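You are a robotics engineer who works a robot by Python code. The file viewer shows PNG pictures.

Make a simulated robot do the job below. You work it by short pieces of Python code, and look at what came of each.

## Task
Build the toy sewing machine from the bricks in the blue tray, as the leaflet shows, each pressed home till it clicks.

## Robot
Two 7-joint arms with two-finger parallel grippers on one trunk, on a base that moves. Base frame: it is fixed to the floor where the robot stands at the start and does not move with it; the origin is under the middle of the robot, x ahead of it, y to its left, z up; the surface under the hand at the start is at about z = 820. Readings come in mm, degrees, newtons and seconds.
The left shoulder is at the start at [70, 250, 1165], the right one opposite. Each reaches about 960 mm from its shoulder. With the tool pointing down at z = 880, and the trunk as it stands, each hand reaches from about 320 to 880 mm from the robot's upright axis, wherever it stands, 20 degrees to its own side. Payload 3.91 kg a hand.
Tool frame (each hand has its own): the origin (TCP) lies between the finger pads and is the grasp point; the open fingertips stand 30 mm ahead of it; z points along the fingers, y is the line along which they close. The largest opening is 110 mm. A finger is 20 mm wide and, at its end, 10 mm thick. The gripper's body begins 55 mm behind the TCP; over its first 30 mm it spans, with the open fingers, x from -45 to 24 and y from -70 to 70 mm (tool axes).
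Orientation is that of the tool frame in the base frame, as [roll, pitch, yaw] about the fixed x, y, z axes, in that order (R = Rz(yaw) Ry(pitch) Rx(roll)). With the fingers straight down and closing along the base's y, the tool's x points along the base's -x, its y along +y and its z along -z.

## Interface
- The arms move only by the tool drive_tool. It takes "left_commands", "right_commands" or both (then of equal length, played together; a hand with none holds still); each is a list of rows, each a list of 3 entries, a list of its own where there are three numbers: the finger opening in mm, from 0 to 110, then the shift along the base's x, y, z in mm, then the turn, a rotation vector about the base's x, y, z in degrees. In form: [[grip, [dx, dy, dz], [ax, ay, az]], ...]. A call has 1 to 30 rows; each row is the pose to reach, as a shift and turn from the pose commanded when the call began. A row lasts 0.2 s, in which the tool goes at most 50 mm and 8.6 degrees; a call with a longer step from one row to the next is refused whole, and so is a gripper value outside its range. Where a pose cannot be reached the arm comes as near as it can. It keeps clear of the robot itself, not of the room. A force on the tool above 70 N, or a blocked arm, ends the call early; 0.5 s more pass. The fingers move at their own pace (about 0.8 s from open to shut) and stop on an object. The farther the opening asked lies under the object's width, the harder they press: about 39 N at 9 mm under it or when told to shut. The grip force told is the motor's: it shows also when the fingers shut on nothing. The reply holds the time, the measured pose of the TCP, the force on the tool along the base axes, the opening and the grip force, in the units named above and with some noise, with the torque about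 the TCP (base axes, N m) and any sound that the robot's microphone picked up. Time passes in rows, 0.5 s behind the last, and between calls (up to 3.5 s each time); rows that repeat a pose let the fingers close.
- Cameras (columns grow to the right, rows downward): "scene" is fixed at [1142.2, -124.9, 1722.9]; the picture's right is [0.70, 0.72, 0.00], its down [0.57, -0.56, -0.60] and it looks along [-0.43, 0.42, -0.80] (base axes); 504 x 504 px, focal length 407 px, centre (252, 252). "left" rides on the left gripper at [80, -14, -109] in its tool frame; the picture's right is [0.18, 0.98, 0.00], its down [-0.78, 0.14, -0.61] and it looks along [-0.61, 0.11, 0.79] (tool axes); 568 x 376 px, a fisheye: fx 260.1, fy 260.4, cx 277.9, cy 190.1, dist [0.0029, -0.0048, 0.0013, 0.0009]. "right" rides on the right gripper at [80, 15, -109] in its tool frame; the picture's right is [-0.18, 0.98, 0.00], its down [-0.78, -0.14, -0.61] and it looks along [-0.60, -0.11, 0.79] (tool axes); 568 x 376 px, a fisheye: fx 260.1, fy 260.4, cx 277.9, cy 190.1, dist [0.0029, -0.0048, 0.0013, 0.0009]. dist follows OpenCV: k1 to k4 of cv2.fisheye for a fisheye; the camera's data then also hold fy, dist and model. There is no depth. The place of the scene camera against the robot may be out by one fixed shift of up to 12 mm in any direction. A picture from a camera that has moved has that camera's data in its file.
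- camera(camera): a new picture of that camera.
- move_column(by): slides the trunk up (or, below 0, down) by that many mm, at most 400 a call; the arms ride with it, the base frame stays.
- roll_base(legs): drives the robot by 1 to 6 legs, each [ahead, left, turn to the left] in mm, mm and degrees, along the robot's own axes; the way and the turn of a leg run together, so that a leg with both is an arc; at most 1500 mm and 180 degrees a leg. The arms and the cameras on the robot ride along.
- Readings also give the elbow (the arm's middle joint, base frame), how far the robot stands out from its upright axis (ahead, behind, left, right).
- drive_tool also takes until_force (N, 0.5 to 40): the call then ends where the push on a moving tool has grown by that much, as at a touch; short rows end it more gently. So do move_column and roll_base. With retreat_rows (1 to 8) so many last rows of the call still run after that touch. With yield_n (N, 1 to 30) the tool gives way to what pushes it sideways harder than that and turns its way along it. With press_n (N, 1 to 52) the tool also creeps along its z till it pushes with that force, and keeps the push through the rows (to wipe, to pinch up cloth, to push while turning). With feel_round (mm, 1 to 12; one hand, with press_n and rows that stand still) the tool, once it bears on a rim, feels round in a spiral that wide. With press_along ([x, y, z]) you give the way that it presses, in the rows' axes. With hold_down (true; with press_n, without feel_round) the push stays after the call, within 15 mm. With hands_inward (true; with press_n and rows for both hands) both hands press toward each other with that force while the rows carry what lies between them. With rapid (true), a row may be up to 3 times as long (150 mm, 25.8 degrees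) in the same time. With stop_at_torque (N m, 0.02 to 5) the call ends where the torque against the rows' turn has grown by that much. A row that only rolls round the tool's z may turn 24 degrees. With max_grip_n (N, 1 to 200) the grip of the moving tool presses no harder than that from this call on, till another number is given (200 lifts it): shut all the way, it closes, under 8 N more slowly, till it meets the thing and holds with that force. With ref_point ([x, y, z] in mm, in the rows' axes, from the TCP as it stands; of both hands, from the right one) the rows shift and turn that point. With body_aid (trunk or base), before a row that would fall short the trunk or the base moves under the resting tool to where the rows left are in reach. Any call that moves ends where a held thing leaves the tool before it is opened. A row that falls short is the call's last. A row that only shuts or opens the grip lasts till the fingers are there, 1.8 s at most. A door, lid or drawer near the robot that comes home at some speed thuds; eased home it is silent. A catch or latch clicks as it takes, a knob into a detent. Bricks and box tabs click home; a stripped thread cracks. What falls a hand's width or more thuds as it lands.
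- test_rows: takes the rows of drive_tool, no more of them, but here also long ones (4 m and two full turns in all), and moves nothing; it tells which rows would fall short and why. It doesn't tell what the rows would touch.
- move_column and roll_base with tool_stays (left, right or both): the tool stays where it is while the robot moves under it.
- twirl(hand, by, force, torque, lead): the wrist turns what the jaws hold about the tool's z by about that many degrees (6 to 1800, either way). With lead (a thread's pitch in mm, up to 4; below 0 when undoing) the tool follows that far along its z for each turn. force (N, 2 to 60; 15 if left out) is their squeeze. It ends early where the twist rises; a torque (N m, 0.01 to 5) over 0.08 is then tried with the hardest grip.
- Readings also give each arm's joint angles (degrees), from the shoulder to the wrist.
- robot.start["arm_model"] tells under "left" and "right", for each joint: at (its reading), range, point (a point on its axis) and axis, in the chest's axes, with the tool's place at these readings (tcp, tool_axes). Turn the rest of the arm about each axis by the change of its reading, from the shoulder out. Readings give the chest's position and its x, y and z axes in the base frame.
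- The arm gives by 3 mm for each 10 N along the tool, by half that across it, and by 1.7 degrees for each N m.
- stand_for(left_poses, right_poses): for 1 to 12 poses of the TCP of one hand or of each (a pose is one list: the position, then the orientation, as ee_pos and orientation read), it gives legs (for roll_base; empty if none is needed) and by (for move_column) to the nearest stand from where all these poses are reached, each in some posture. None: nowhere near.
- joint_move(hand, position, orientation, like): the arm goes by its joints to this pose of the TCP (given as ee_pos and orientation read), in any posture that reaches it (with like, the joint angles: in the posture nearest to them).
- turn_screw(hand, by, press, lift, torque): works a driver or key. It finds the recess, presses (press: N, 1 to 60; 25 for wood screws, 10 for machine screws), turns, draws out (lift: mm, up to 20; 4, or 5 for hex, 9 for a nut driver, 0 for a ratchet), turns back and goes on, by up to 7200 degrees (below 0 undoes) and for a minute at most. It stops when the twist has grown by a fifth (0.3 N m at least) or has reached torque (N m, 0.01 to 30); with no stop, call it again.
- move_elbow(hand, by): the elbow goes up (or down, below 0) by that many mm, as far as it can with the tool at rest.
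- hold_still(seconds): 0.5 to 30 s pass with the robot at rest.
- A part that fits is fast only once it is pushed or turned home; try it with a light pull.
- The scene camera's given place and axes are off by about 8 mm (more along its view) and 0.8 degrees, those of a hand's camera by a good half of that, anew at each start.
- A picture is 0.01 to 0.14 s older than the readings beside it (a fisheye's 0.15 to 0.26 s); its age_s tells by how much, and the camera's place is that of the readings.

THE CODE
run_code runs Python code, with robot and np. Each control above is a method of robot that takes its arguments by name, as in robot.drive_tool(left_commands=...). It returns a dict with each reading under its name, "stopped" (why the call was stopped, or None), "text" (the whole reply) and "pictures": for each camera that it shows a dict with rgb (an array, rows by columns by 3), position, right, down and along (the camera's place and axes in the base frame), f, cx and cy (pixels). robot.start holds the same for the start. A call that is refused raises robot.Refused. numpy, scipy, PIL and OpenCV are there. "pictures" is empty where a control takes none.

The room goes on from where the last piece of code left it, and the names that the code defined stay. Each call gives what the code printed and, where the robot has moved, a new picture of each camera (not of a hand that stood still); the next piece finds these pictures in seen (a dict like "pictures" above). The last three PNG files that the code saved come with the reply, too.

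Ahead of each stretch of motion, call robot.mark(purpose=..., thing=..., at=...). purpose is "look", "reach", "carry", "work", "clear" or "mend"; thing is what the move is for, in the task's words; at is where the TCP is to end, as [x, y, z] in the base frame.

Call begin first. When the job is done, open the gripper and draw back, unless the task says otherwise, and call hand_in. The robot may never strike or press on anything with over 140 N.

Request:
begin()

```text
The code runs in /workdir/runs/start0.
t: 0.0
left_ee_pos: [433.4, 449.3, 1125.8]
left_orientation: [-180.0, 0.1, -179.9]
left_contact_force: [0.5, 0.1, 0.8]
left_wrist_torque: [0.03, 0.01, 0.0]
left_width: 110.1
left_gripper_force: 0.1
left_joint angles: [-5.8, 109.6, 18.0, 117.2, 112.6, -91.0, 31.5]
left_elbow: [103.0, 625.7, 1305.0]
right_ee_pos: [496.2, -67.4, 1074.2]
right_orientation: [-179.9, 0.0, 180.0]
right_contact_force: [-0.7, -0.7, 1.1]
right_wrist_torque: [-0.02, 0.01, -0.01]
right_width: 110.1
right_gripper_force: 0.1
right_joint angles: [103.0, 29.7, -89.5, 110.8, -77.1, 92.5, -98.6]
right_elbow: [416.4, -428.7, 1245.6]
trunk travel left (down, up): [-600.0, 340.0]
robot x, y, heading: [0.7, -1.6, -0.1]
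stands out: [541.0, 290.0, 710.0, 495.0]
chest position: [4.4, 1.7, 1165.3]
chest axes: [[1.0, 0.0, -0.0032], [0.0, 1.0, -0.0012], [0.0032, 0.0012, 1.0]]
at 0 s; pictures: scene, right, left
```

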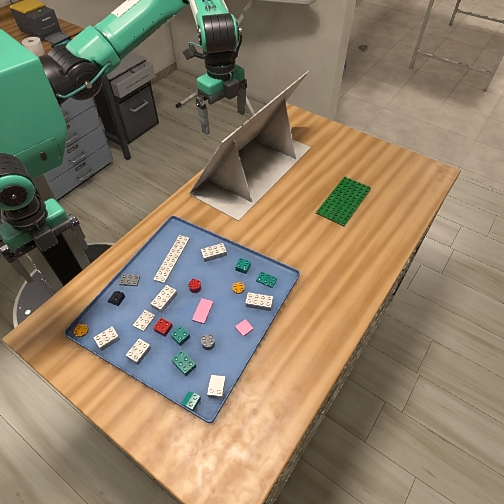

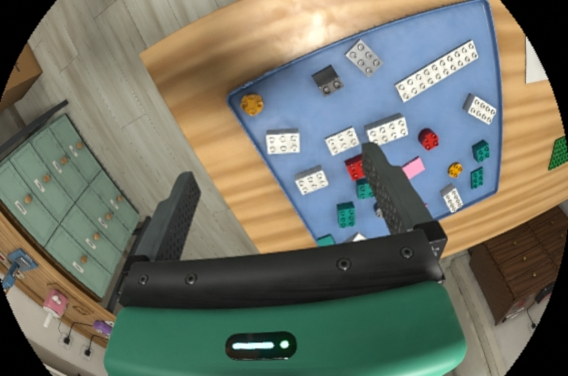

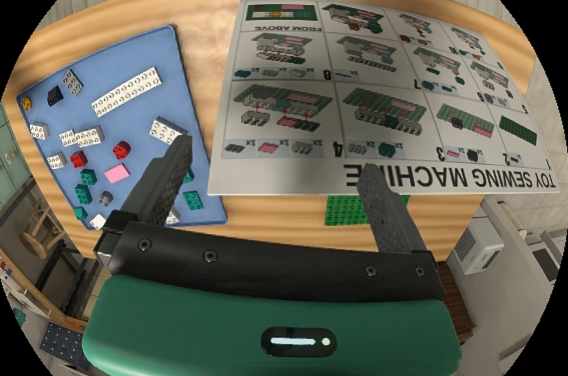

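```python
import numpy as np, cv2
from PIL import Image
s=robot.start
print(s.keys())
for k,v in s['pictures'].items():
    print(k,{a:(b if a!='rgb' else b.shape) for a,b in v.items()})
print(s['arm_model'])
print(s['text'])
im=s['pictures']['left']['rgb']
Image.fromarray(im[::-1,::-1]).crop((0,150,400,376)).resize((1600,904),Image.LANCZOS).save('a.png')
Image.fromarray(s['pictures']['scene']['rgb']).resize((1512,1512),Image.LANCZOS).save('b.png')
Image.fromarray(s['pictures']['right']['rgb']).resize((1704,1128),Image.LANCZOS).save('c.png')
```

```text
dict_keys(['stopped', 'text', 't', 'left_ee_pos', 'left_orientation', 'left_contact_force', 'left_wrist_torque', 'left_width', 'left_gripper_force', 'left_joint angles', 'left_elbow', 'right_ee_pos', 'right_orientation', 'right_contact_force', 'right_wrist_torque', 'right_width', 'right_gripper_force', 'right_joint angles', 'right_elbow', 'trunk travel left (down, up)', 'robot x, y, heading', 'stands out', 'chest position', 'chest axes', 'pictures', 'arm_model'])
scene {'position': array([1142.2, -124.9, 1722.9]), 'right': array([0.6973, 0.7168, 0.    ]), 'down': array([ 0.5707, -0.5552, -0.605 ]), 'along': array([-0.4337,  0.4219, -0.7962]), 'f': 407.4, 'cx': 252.0, 'cy': 252.0, 'age_s': 0.081, 'rgb': (504, 504, 3)}
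right {'position': array([ 417. ,  -51.6, 1184.9]), 'right': array([ 0.1783,  0.984 , -0.0017]), 'down': array([ 0.7759, -0.1395,  0.6152]), 'along': array([ 0.6051, -0.111 , -0.7883]), 'f': 260.1, 'cx': 277.9, 'cy': 190.1, 'fy': 260.4, 'dist': array([ 0.0029, -0.0048,  0.0013,  0.0009]), 'model': 'fisheye', 'age_s': 0.223, 'rgb': (376, 568, 3)}
left {'position': array([ 351.5,  433.5, 1234.3]), 'right': array([-0.1785,  0.9839, -0.001 ]), 'down': array([0.7762, 0.1414, 0.6145]), 'along': array([ 0.6048,  0.1089, -0.7889]), 'f': 260.1, 'cx': 277.9, 'cy': 190.1, 'fy': 260.4, 'dist': array([ 0.0029, -0.0048,  0.0013,  0.0009]), 'model': 'fisheye', 'age_s': 0.193, 'rgb': (376, 568, 3)}
{'left': {'at': [-5.82, 109.58, 18.01, 117.15, 112.55, -91.03, 31.54], 'range': [[-66.0, 170.0], [-23.0, 147.0], [-147.0, 147.0], [2.0, 144.0], [-164.0, 164.0], [-115.0, 115.0], [-172.0, 172.0]], 'point': [[66.3, 173.0, 0.8], [66.3, 248.6, 0.8], [70.3, 361.6, 41.0], [99.0, 623.2, 138.7], [209.4, 577.2, 149.0], [423.9, 445.8, 154.5], [424.2, 445.9, 99.5]], 'axis': [[0.0, -1.0, -0.0012], [0.9952, 0.0001, -0.0983], [-0.0329, -0.9417, -0.3347], [0.2197, 0.3199, -0.9216], [-0.8525, 0.5222, -0.0219], [-0.5223, -0.8528, -0.0043], [-0.0056, -0.0016, 1.0]], 'slides': [False, False, False, False, False, False, False], 'tcp': [425.0, 446.1, -35.5], 'tool_axes': [[-1.0, -0.001, -0.0056], [-0.001, 1.0, 0.0016], [0.0056, 0.0016, -1.0]]}, 'right': {'at': [102.98, 29.75, -89.48, 110.83, -77.12, 92.45, -98.56], 'range': [[-66.0, 170.0], [-23.0, 147.0], [-147.0, 147.0], [2.0, 144.0], [-164.0, 164.0], [-115.0, 115.0], [-172.0, 172.0]], 'point': [[66.3, -175.8, 0.3], [66.3, -251.4, 0.2], [167.8, -311.0, 23.9], [414.1, -432.6, 81.5], [451.0, -318.8, 91.4], [488.5, -70.2, 102.7], [488.8, -70.2, 47.7]], 'axis': [[0.0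, -1.0, -0.0012], [0.2277, 0.0012, -0.9737], [0.8454, -0.4964, 0.1971], [-0.2321, -0.0091, 0.9727], [0.149, 0.9878, 0.0448], [-0.9888, 0.1494, -0.0053], [0.0056, 0.0012, -1.0]], 'slides': [False, False, False, False, False, False, False], 'tcp': [489.5, -70.0, -87.3], 'tool_axes': [[-1.0, 0.0005, -0.0056], [0.0005, 1.0, 0.0012], [0.0056, 0.0012, -1.0]]}}
t: 0.0
left_ee_pos: [433.4, 449.3, 1125.8]
left_orientation: [-180.0, 0.1, -179.9]
left_contact_force: [0.5, 0.1, 0.8]
left_wrist_torque: [0.03, 0.01, 0.0]
left_width: 110.1
left_gripper_force: 0.1
left_joint angles: [-5.8, 109.6, 18.0, 117.2, 112.6, -91.0, 31.5]
left_elbow: [103.0, 625.7, 1305.0]
right_ee_pos: [496.2, -67.4, 1074.2]
right_orientation: [-179.9, 0.0, 180.0]
right_contact_force: [-0.7, -0.7, 1.1]
right_wrist_torque: [-0.02, 0.01, -0.01]
right_width: 110.1
right_gripper_force: 0.1
right_joint angles: [103.0, 29.7, -89.5, 110.8, -77.1, 92.5, -98.6]
right_elbow: [416.4, -428.7, 1245.6]
trunk travel left (down, up): [-600.0, 340.0]
robot x, y, heading: [0.7, -1.6, -0.1]
stands out: [541.0, 290.0, 710.0, 495.0]
chest position: [4.4, 1.7, 1165.3]
chest axes: [[1.0, 0.0, -0.0032], [0.0, 1.0, -0.0012], [0.0032, 0.0012, 1.0]]
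at 0 s; pictures: a.png, b.png, c.png
```

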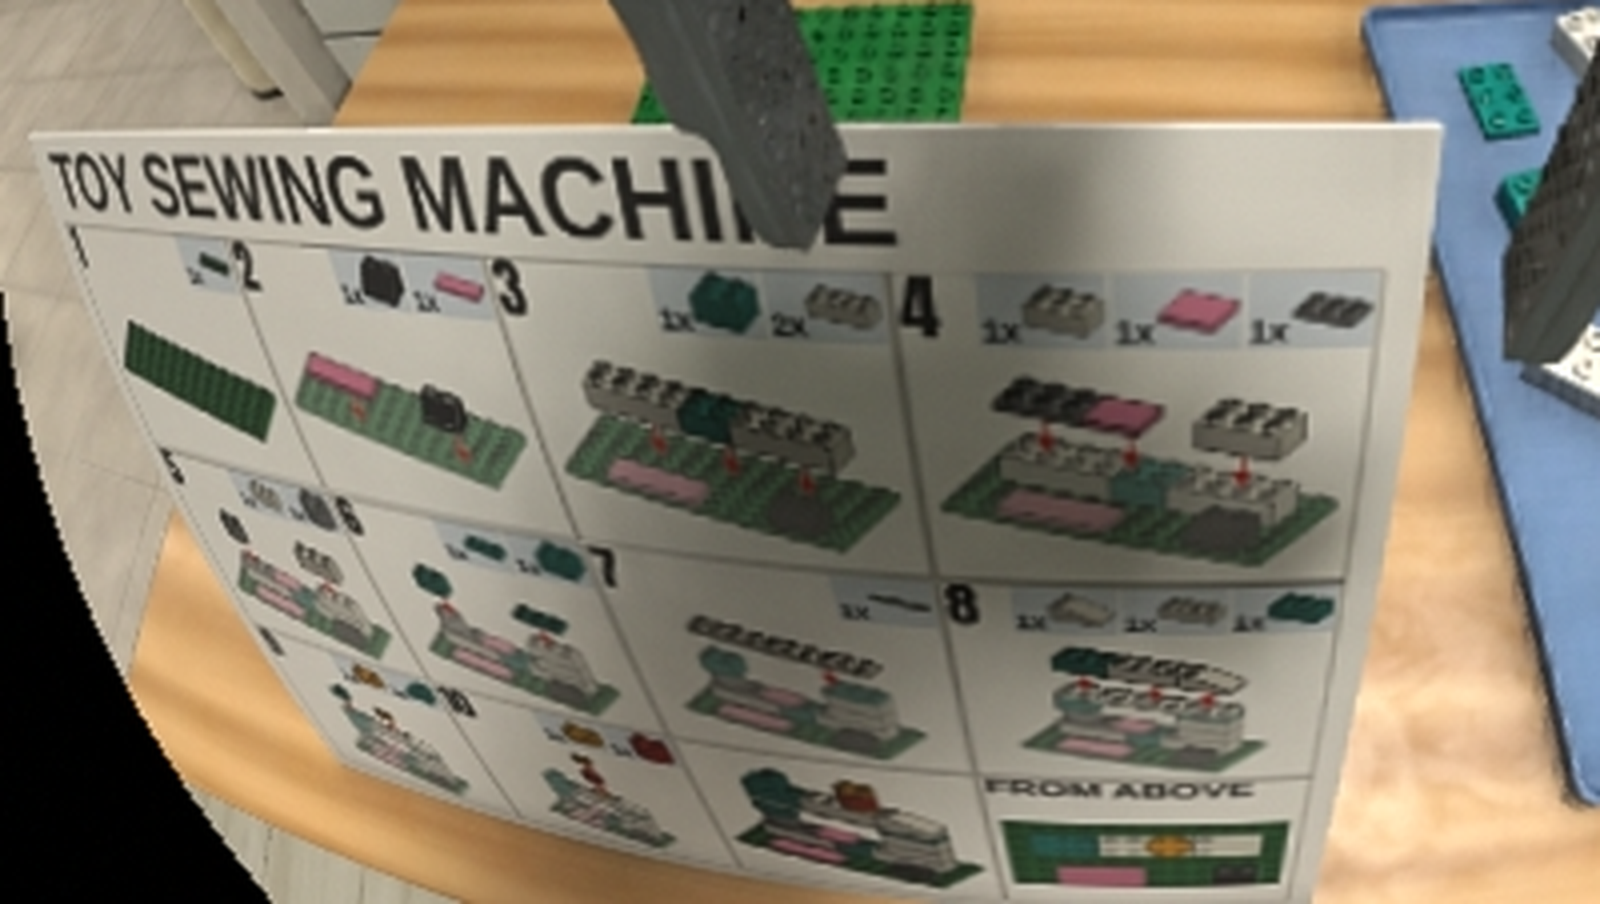

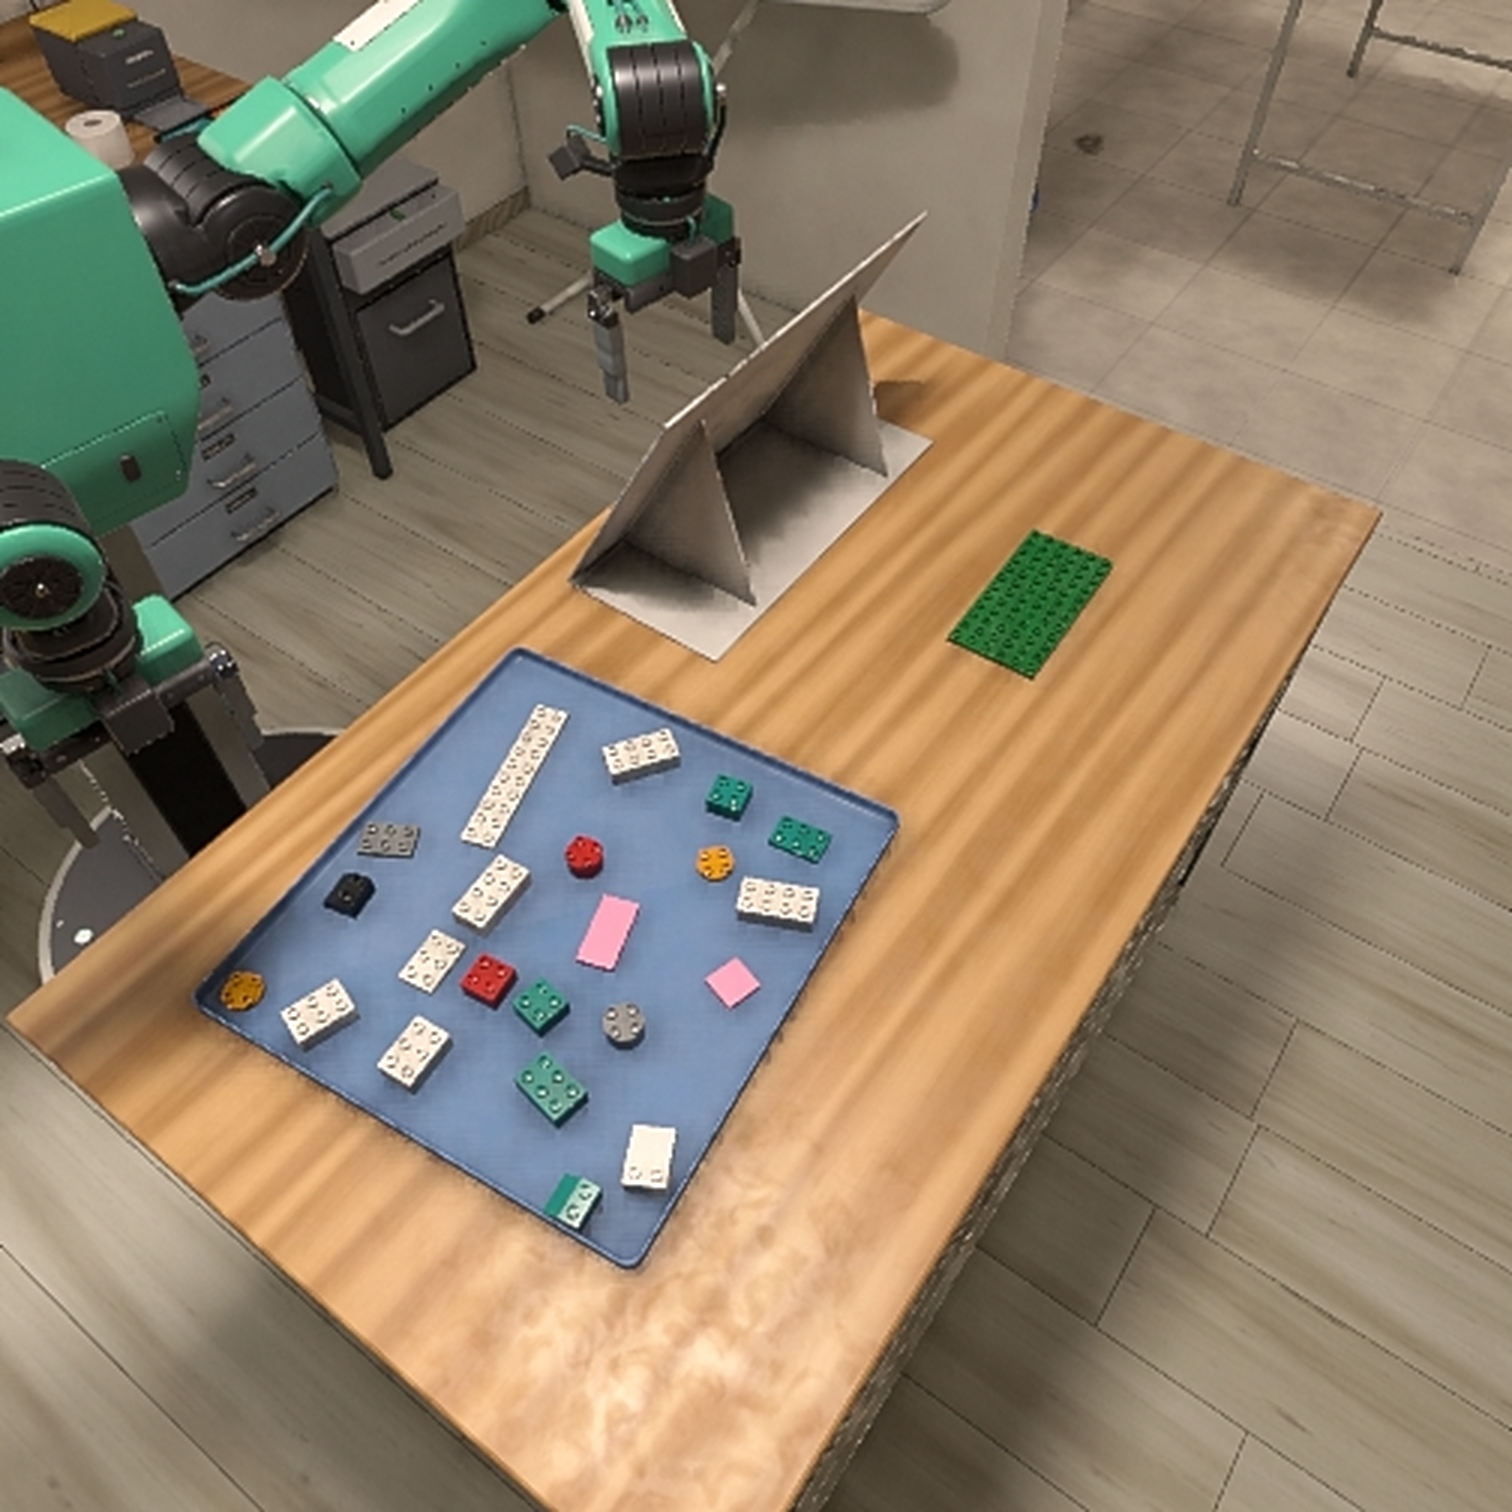

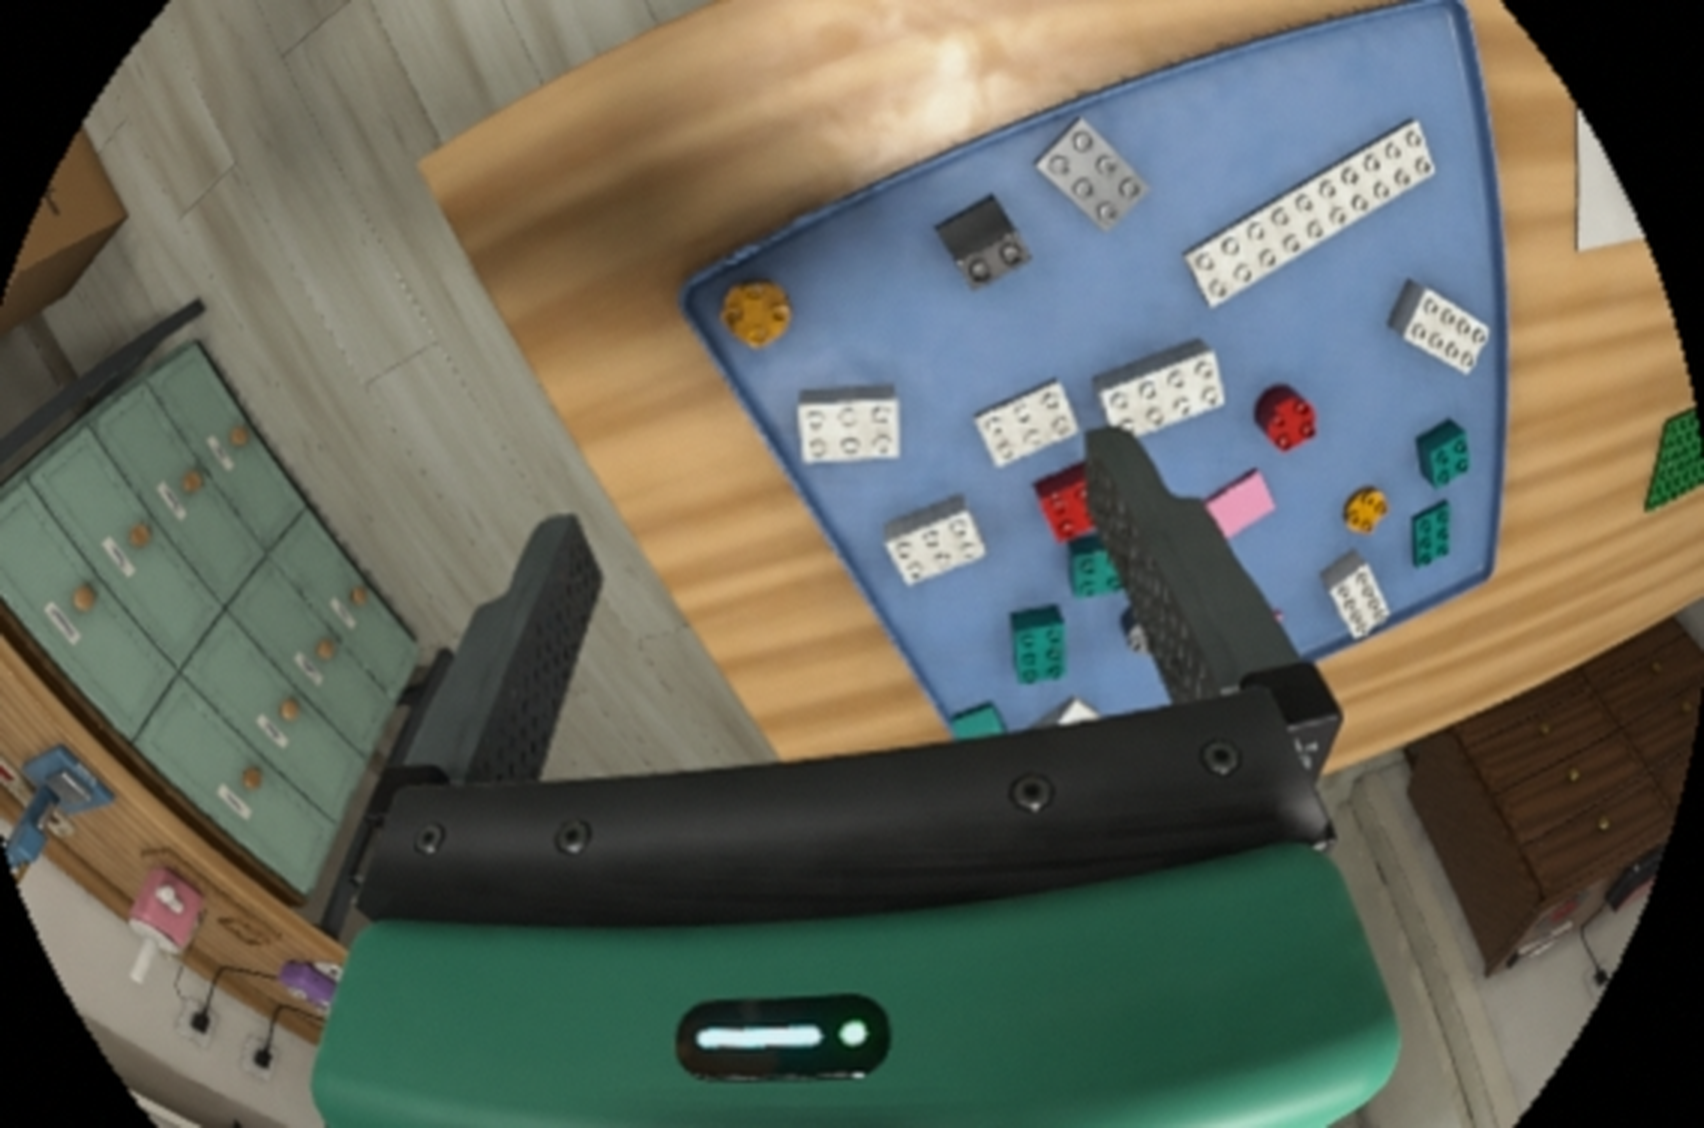

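```python
from scipy.spatial.transform import Rotation as Rot
def camR(c): return np.stack([c['right'],c['down'],c['along']],1).astype(float)
def ray(c,uv):
    uv=np.atleast_2d(np.array(uv,float))
    x=(uv[:,0]-c['cx'])/c['f']; y=(uv[:,1]-c['cy'])/c.get('fy',c['f'])
    if c.get('model')=='fisheye':
        td=np.hypot(x,y); th=td.copy(); k=c['dist']
        for _ in range(10):
            t2=th*th; th=td/(1+k[0]*t2+k[1]*t2**2+k[2]*t2**3+k[3]*t2**4)
        sc=np.where(td>1e-9,np.sin(th)/np.maximum(td,1e-9),1)
        d=np.stack([x*sc,y*sc,np.cos(th)],1)
    else:
        d=np.stack([x,y,np.ones_like(x)],1); d/=np.linalg.norm(d,axis=1,keepdims=True)
    return d@camR(c).T
def proj(c,P):
    P=np.array(P,float); sh=P.shape[:-1]
    q=(P.reshape(-1,3)-c['position'])@camR(c)
    if c.get('model')=='fisheye':
        r=np.hypot(q[:,0],q[:,1]); th=np.arctan2(r,q[:,2]); k=c['dist']; t2=th*th
        td=th*(1+k[0]*t2+k[1]*t2**2+k[2]*t2**3+k[3]*t2**4)
        sc=td/np.maximum(r,1e-9)
        uv=np.stack([c['cx']+c['f']*q[:,0]*sc,c['cy']+c['fy']*q[:,1]*sc],1)
    else:
        uv=np.stack([c['cx']+c['f']*q[:,0]/q[:,2],c['cy']+c['f']*q[:,1]/q[:,2]],1)
    return uv.reshape(sh+(2,))
def onz(c,uv,z):
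    d=ray(c,uv); t=(z-c['position'][2])/d[:,2]
    return c['position']+d*t[:,None]
def tri(obs):
    A=np.zeros((3,3));b=np.zeros(3)
    for c,uv in obs:
        d=ray(c,uv)[0]; M=np.eye(3)-np.outer(d,d); A+=M; b+=M@c['position']
    P=np.linalg.solve(A,b)
    return P,[np.round(proj(c,P)-uv,1) for c,uv in obs]
def planeview(c,O,ex,ey,W,H,res,interp=cv2.INTER_CUBIC):
    u,v=np.meshgrid((np.arange(int(W*res))+.5)/res,(np.arange(int(H*res))+.5)/res)
    P=np.array(O,float)+u[...,None]*np.array(ex,float)+v[...,None]*np.array(ey,float)
    uv=proj(c,P).astype(np.float32)
    return cv2.remap(c['rgb'],uv[...,0],uv[...,1],interp)
def topview(c,x0,x1,y0,y1,z,res,grid=50):
    # up = +x, left = +y
    im=planeview(c,[x1,y1,z],[0,-1,0],[-1,0,0],y1-y0,x1-x0,res).copy()
    if grid:
        for x in np.arange(np.ceil(x0/grid)*grid,x1+1e-6,grid):
            r=int((x1-x)*res); cv2.line(im,(0,r),(12,r),(255,0,0),1); cv2.putText(im,'%d'%x,(14,r+4),0,0.45,(255,0,0),1)
        for y in np.arange(np.ceil(y0/grid)*grid,y1+1e-6,grid):
            q=int((y1-y)*res); cv2.line(im,(q,0),(q,12),(255,0,0),1); cv2.putText(im,'%d'%y,(q-12,26),0,0.45,(255,0,0),1)
        for x in np.arange(np.ceil(x0/grid)*grid,x1+1e-6,grid):
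            for y in np.arange(np.ceil(y0/grid)*grid,y1+1e-6,grid):
                cv2.drawMarker(im,(int((y1-y)*res),int((x1-x)*res)),(255,0,0),cv2.MARKER_CROSS,5,1)
    return im
def save(im,n): Image.fromarray(np.ascontiguousarray(im)).save(n)
np.set_printoptions(precision=2,suppress=True,linewidth=150)
P0=robot.start['pictures']; S0,L0,R0=P0['scene'],P0['left'],P0['right']
save(topview(S0,300,1050,-250,950,820,1.3),'a.png')
# leaflet corners
print('top right',tri([(S0,(664/3,428/3)),(L0,(567-1441/4,375-150-125/4))]))
print('top left',tri([(S0,(926/3,212/3)),(L0,(567-30/4,375-150-133/4))]))
print(onz(S0,[(570/3,581/3),(716/3,660/3),(932/3,441/3)],820))
print('plate',onz(S0,np.array([(1033,530),(1113,563),(1033,680),(947,640)])/3,823))
print('gold',tri([(S0,(243/3,988/3)),(R0,(756/3,315/3))]))
print('gold2',tri([(S0,(715/3,861/3)),(R0,(1366/3,511/3))]))
print('table corner',tri([(S0,(8/3,1020/3)),(R0,(419/3,162/3))]))
save(topview(R0,400,950,-150,400,830,2.5),'b.png')
save(topview(S0,400,950,-150,400,830,2.5),'c.png')
```

```text
top right (array([ 488.49,  401.36, 1075.28]), [array([-0.7,  0.2]), array([1.8, 1.4])])
top left (array([ 408.66,  829.83, 1072.33]), [array([ 0.2, -1.2]), array([-1.9, -1. ])])
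[[351.33 374.3  820.  ]
 [537.58 408.21 820.  ]
 [464.78 817.4  820.  ]]
plate [[640.93 778.54 823.  ]
 [731.02 798.48 823.  ]
 [773.08 609.28 823.  ]
 [680.67 589.65 823.  ]]
gold (array([ 533.36, -110.33,  825.83]), [array([-0.4,  0.1]), array([ 0.6, -0. ])])
gold2 (array([708.37, 248.05, 822.44]), [array([ 0.2, -0.4]), array([-0.5,  0. ])])
table corner (array([ 413.43, -261.51,  808.64]), [array([-1.,  0.]), array([1.3, 0. ])])
at 0 s; pictures: a.png, b.png, c.png
```

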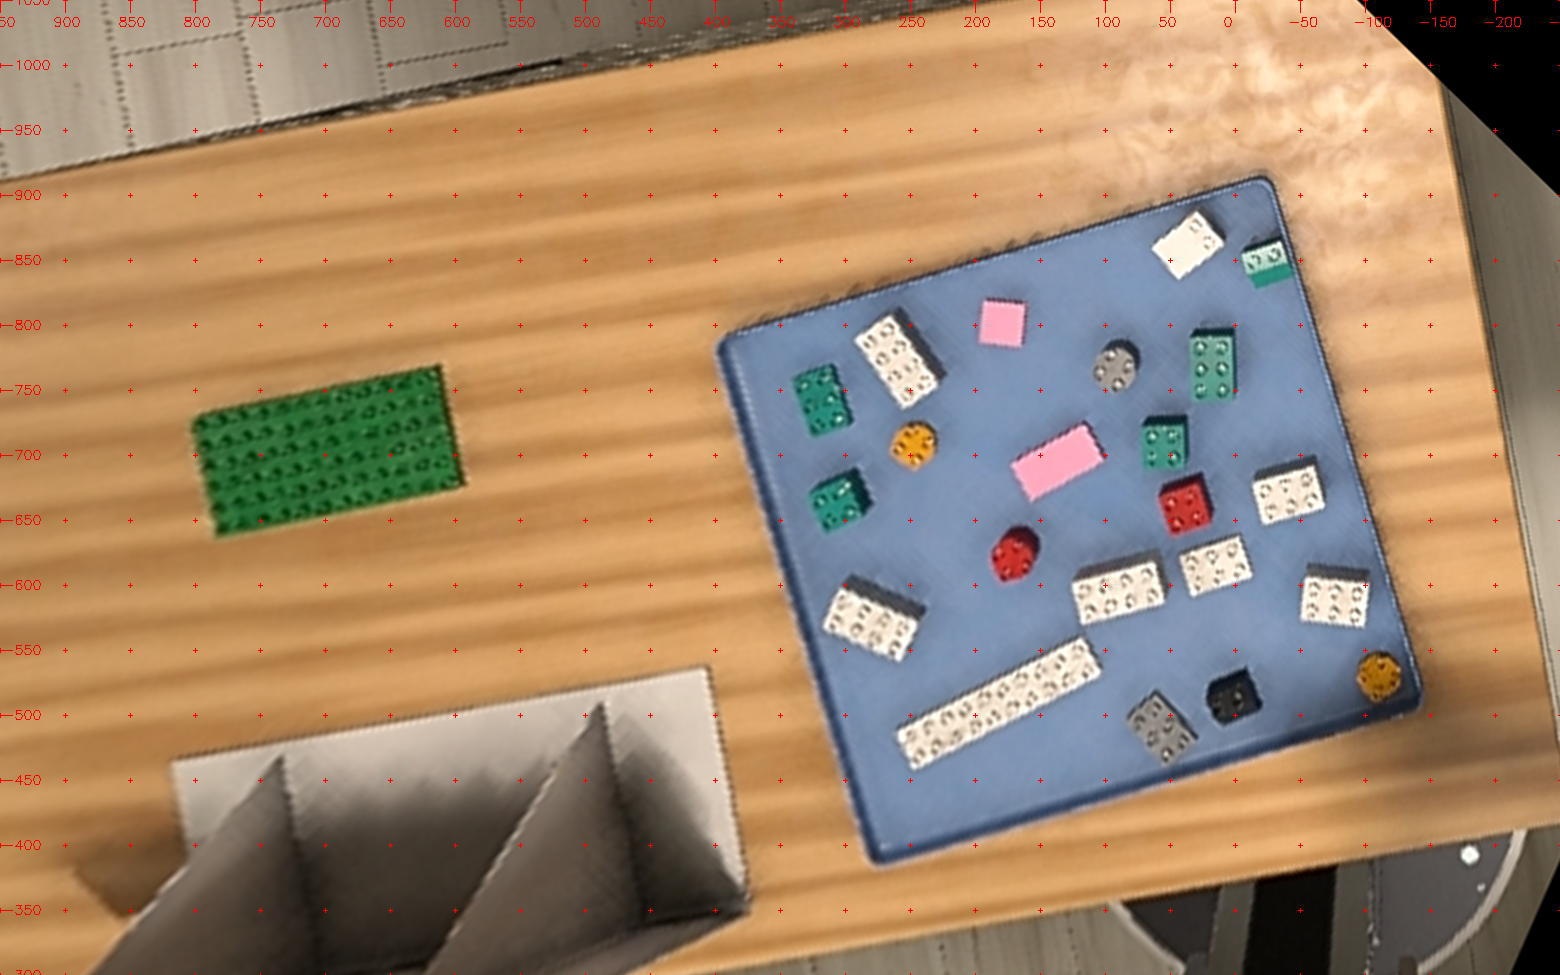

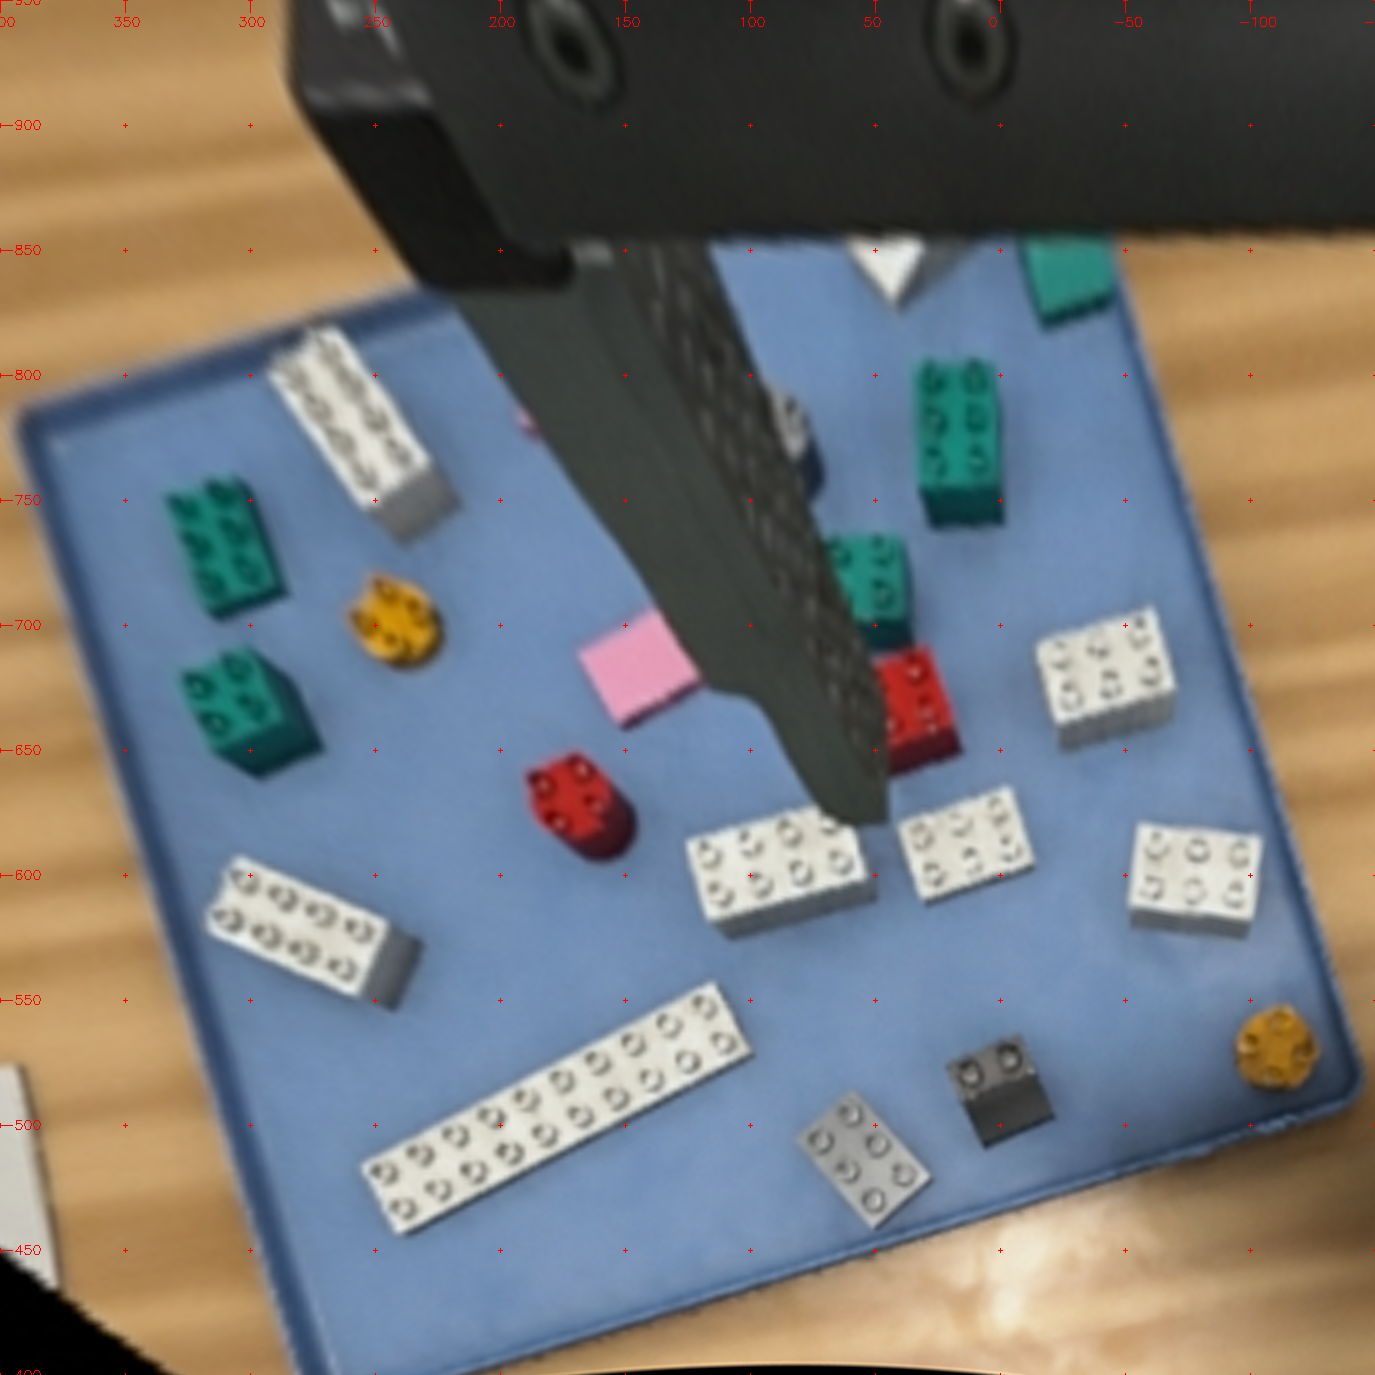

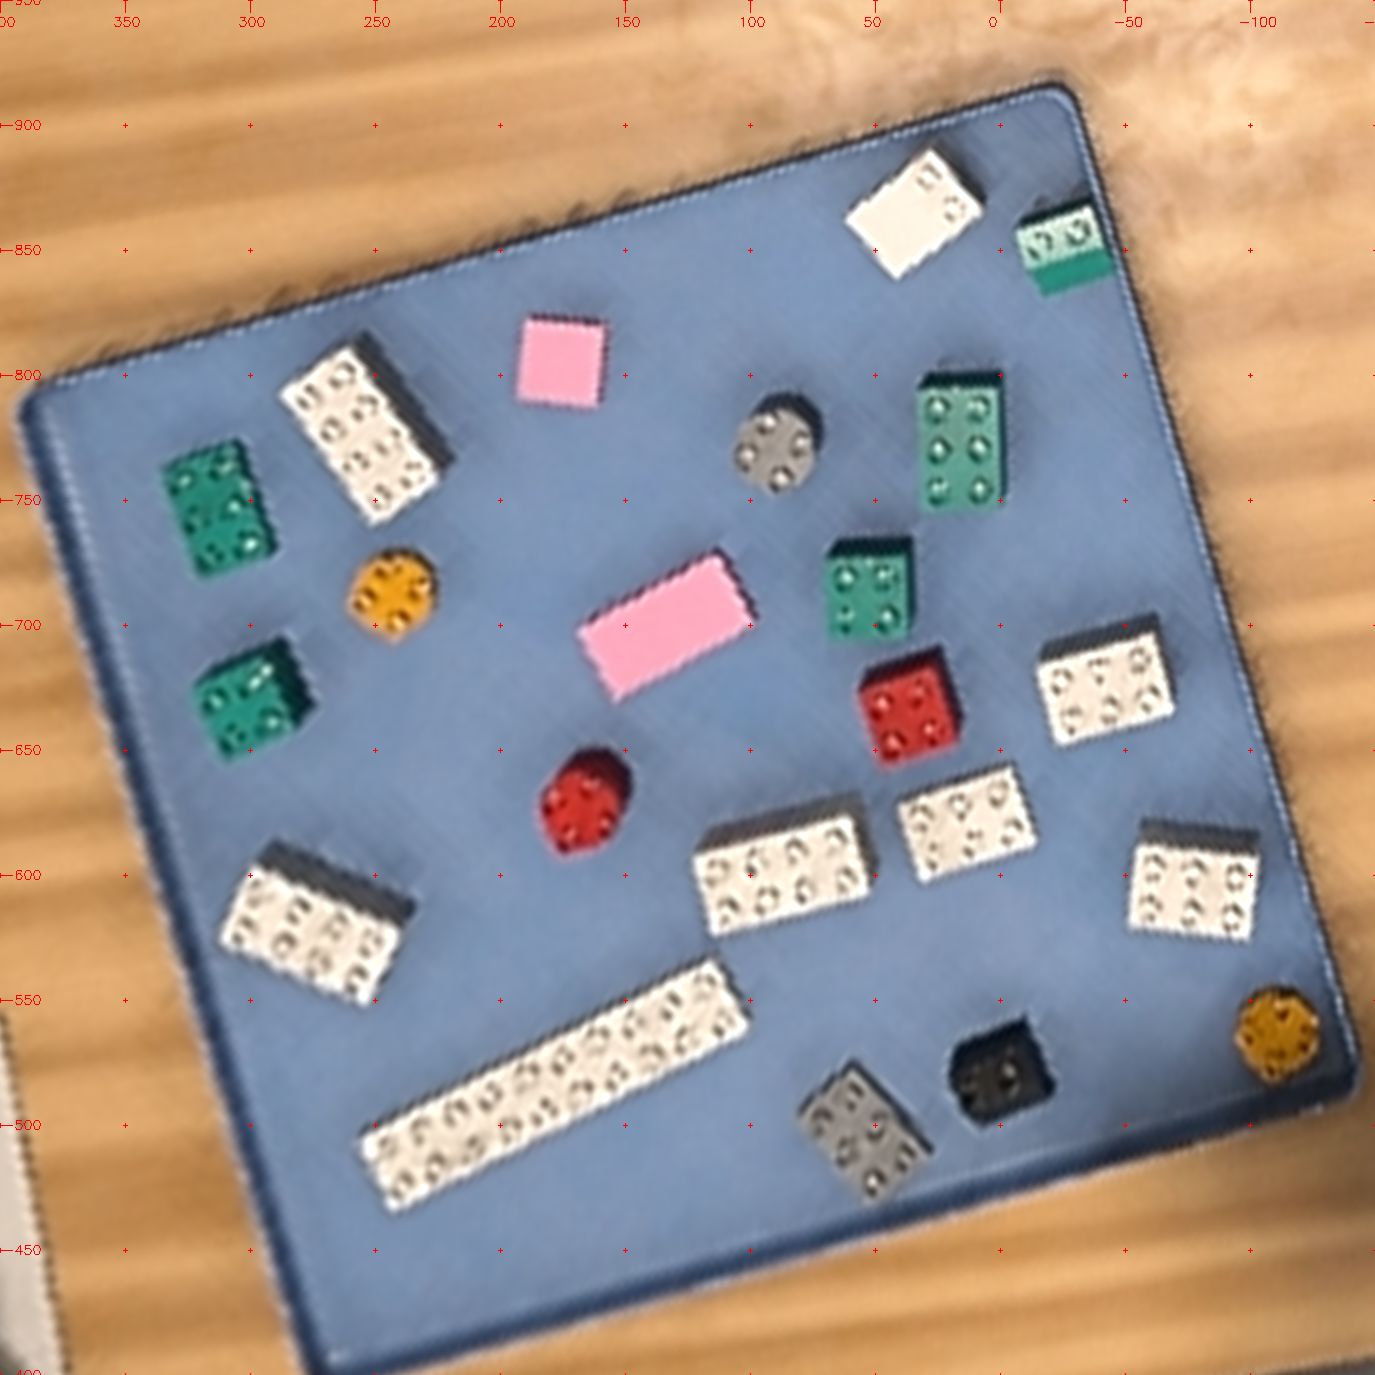

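```python
TR=np.array([488.5,401.4,1075.3]);TL=np.array([408.7,829.8,1072.3]);BR=np.array([351.3,374.3,820.])
ex=(TR-TL)/np.linalg.norm(TR-TL); ey=BR-TR; ey-=ex*(ey@ex); print(np.linalg.norm(TR-TL),np.linalg.norm(ey)); ey/=np.linalg.norm(ey)
nL=np.cross(ey,ex); print(ex,ey,nL)
im=planeview(L0,TL-ex*15-ey*15,ex,ey,470,330,3.5)
save(im,'a.png')
```

```text
435.77930194078743 291.09497100277474
[ 0.18 -0.98  0.01] [-0.47 -0.09 -0.88] [-0.86 -0.16  0.48]
at 0 s; pictures: a.png
```

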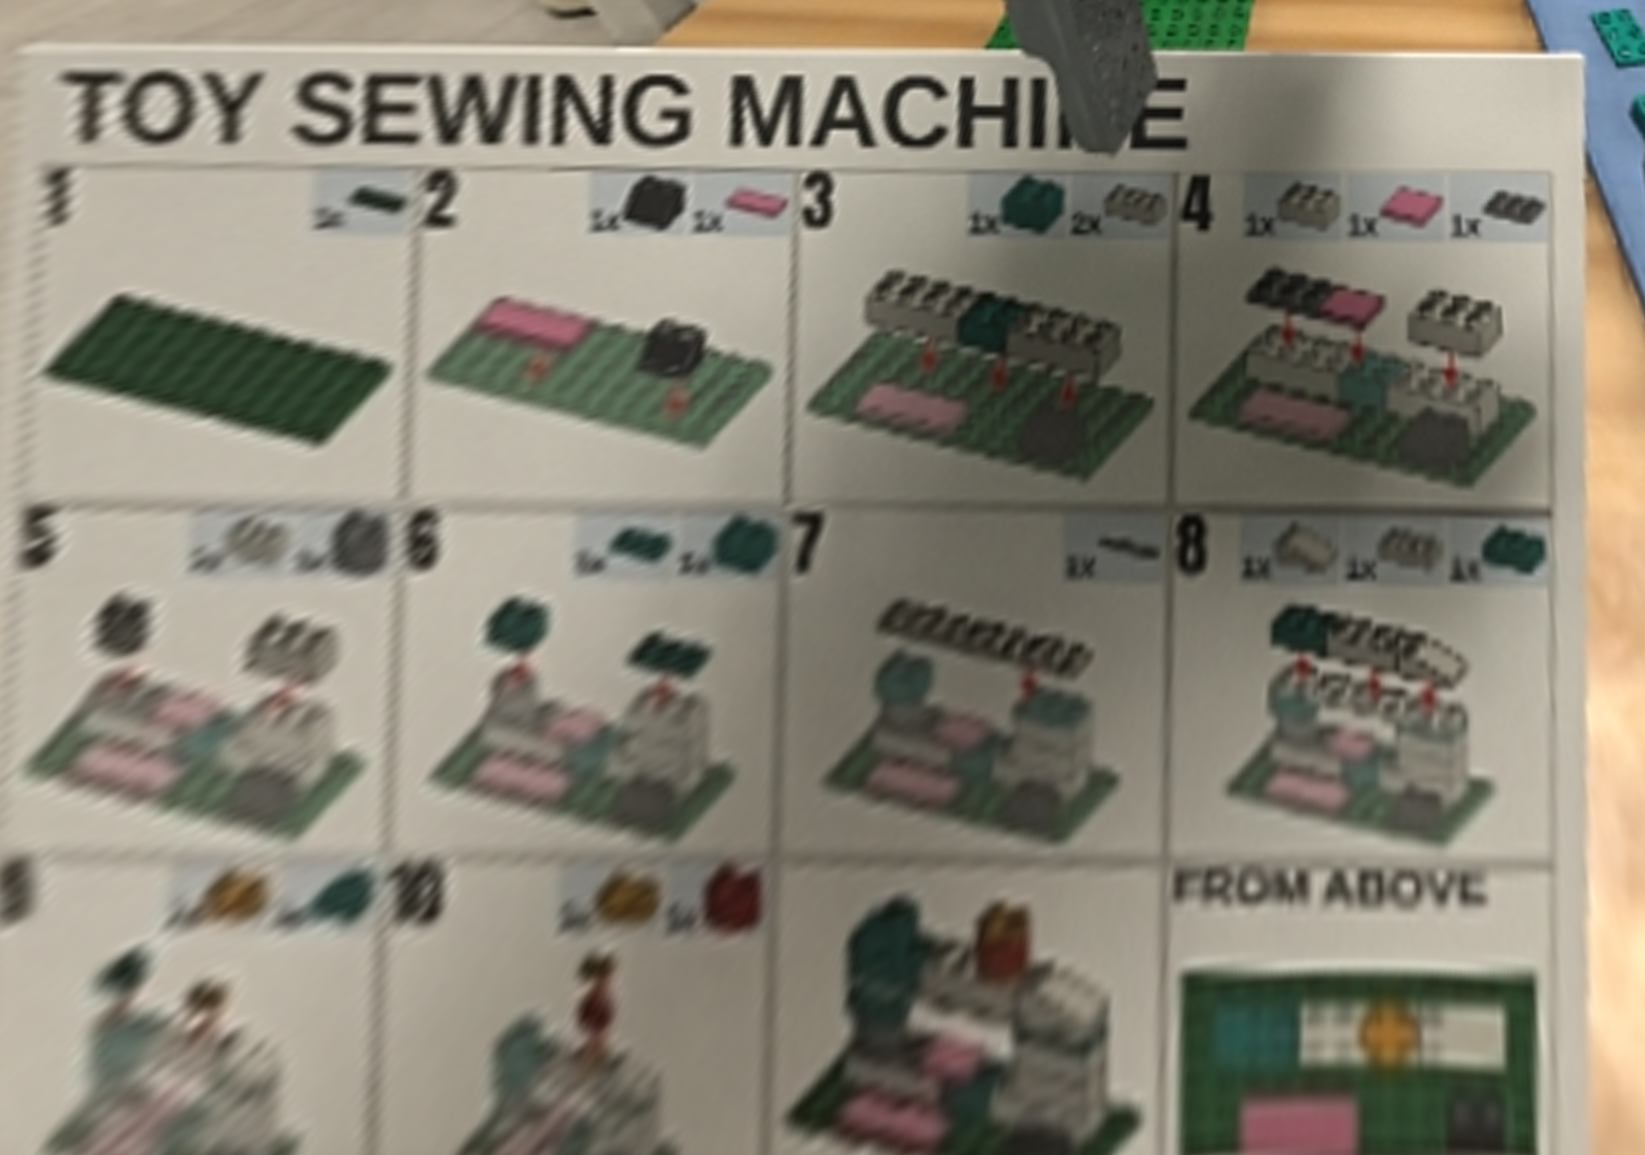

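```python
from scipy.optimize import least_squares
O=TL-ex*15-ey*15
pts={(0,0):(45,165),(1,0):(415,168),(2,0):(795,170),(3,0):(1175,172),(4,0):(1552,175),
(0,1):(28,497),(1,1):(403,500),(2,1):(787,503),(3,1):(1171,505),(4,1):(1553,508),
(1,2):(378,856),(2,2):(772,858),(3,2):(1166,860),(4,2):(1555,862)}
ij=np.array(list(pts.keys()),float); px=np.array(list(pts.values()),float)/3.5
uvs=proj(L0,O+px[:,:1]*ex+px[:,1:]*ey)
Rb=np.stack([ex,ey,np.cross(ex,ey)],1)
def f(p):
    R=Rot.from_rotvec(p[3:6]).as_matrix()@Rb
    P=p[:3]+ij[:,:1]*107.7*R[:,0]+ij[:,1:]*p[6]*R[:,1]
    return (proj(L0,P)-uvs).ravel()
r=least_squares(f,np.r_[O+13*ex+47*ey,0,0,0,95]); print(r.x,np.abs(r.fun).max())
RL=Rot.from_rotvec(r.x[3:6]).as_matrix()@Rb; OL=r.x[:3]; hL=r.x[6]; print(RL.T)
print('bottom right',OL+4*107.7*RL[:,0]+3*hL*RL[:,1])
save(planeview(L0,OL-RL[:,0]*20-RL[:,1]*45,RL[:,0],RL[:,1],470,350,3.3),'a.png')
save(topview(S0,-1500,1500,-800,2500,0,0.45,grid=250),'b.png')
save(topview(R0,-600,1500,-2000,600,0,0.5,grid=250),'c.png')
```

```text
[ 393.09  829.1  1044.15   -0.      0.03   -0.     92.46] 0.6058204298780652
[[ 0.18 -0.98  0.  ]
 [-0.5  -0.09 -0.86]
 [ 0.85  0.15 -0.51]]
bottom right [331.23 379.09 807.1 ]
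at 0 s; pictures: a.png, b.png, c.png
```

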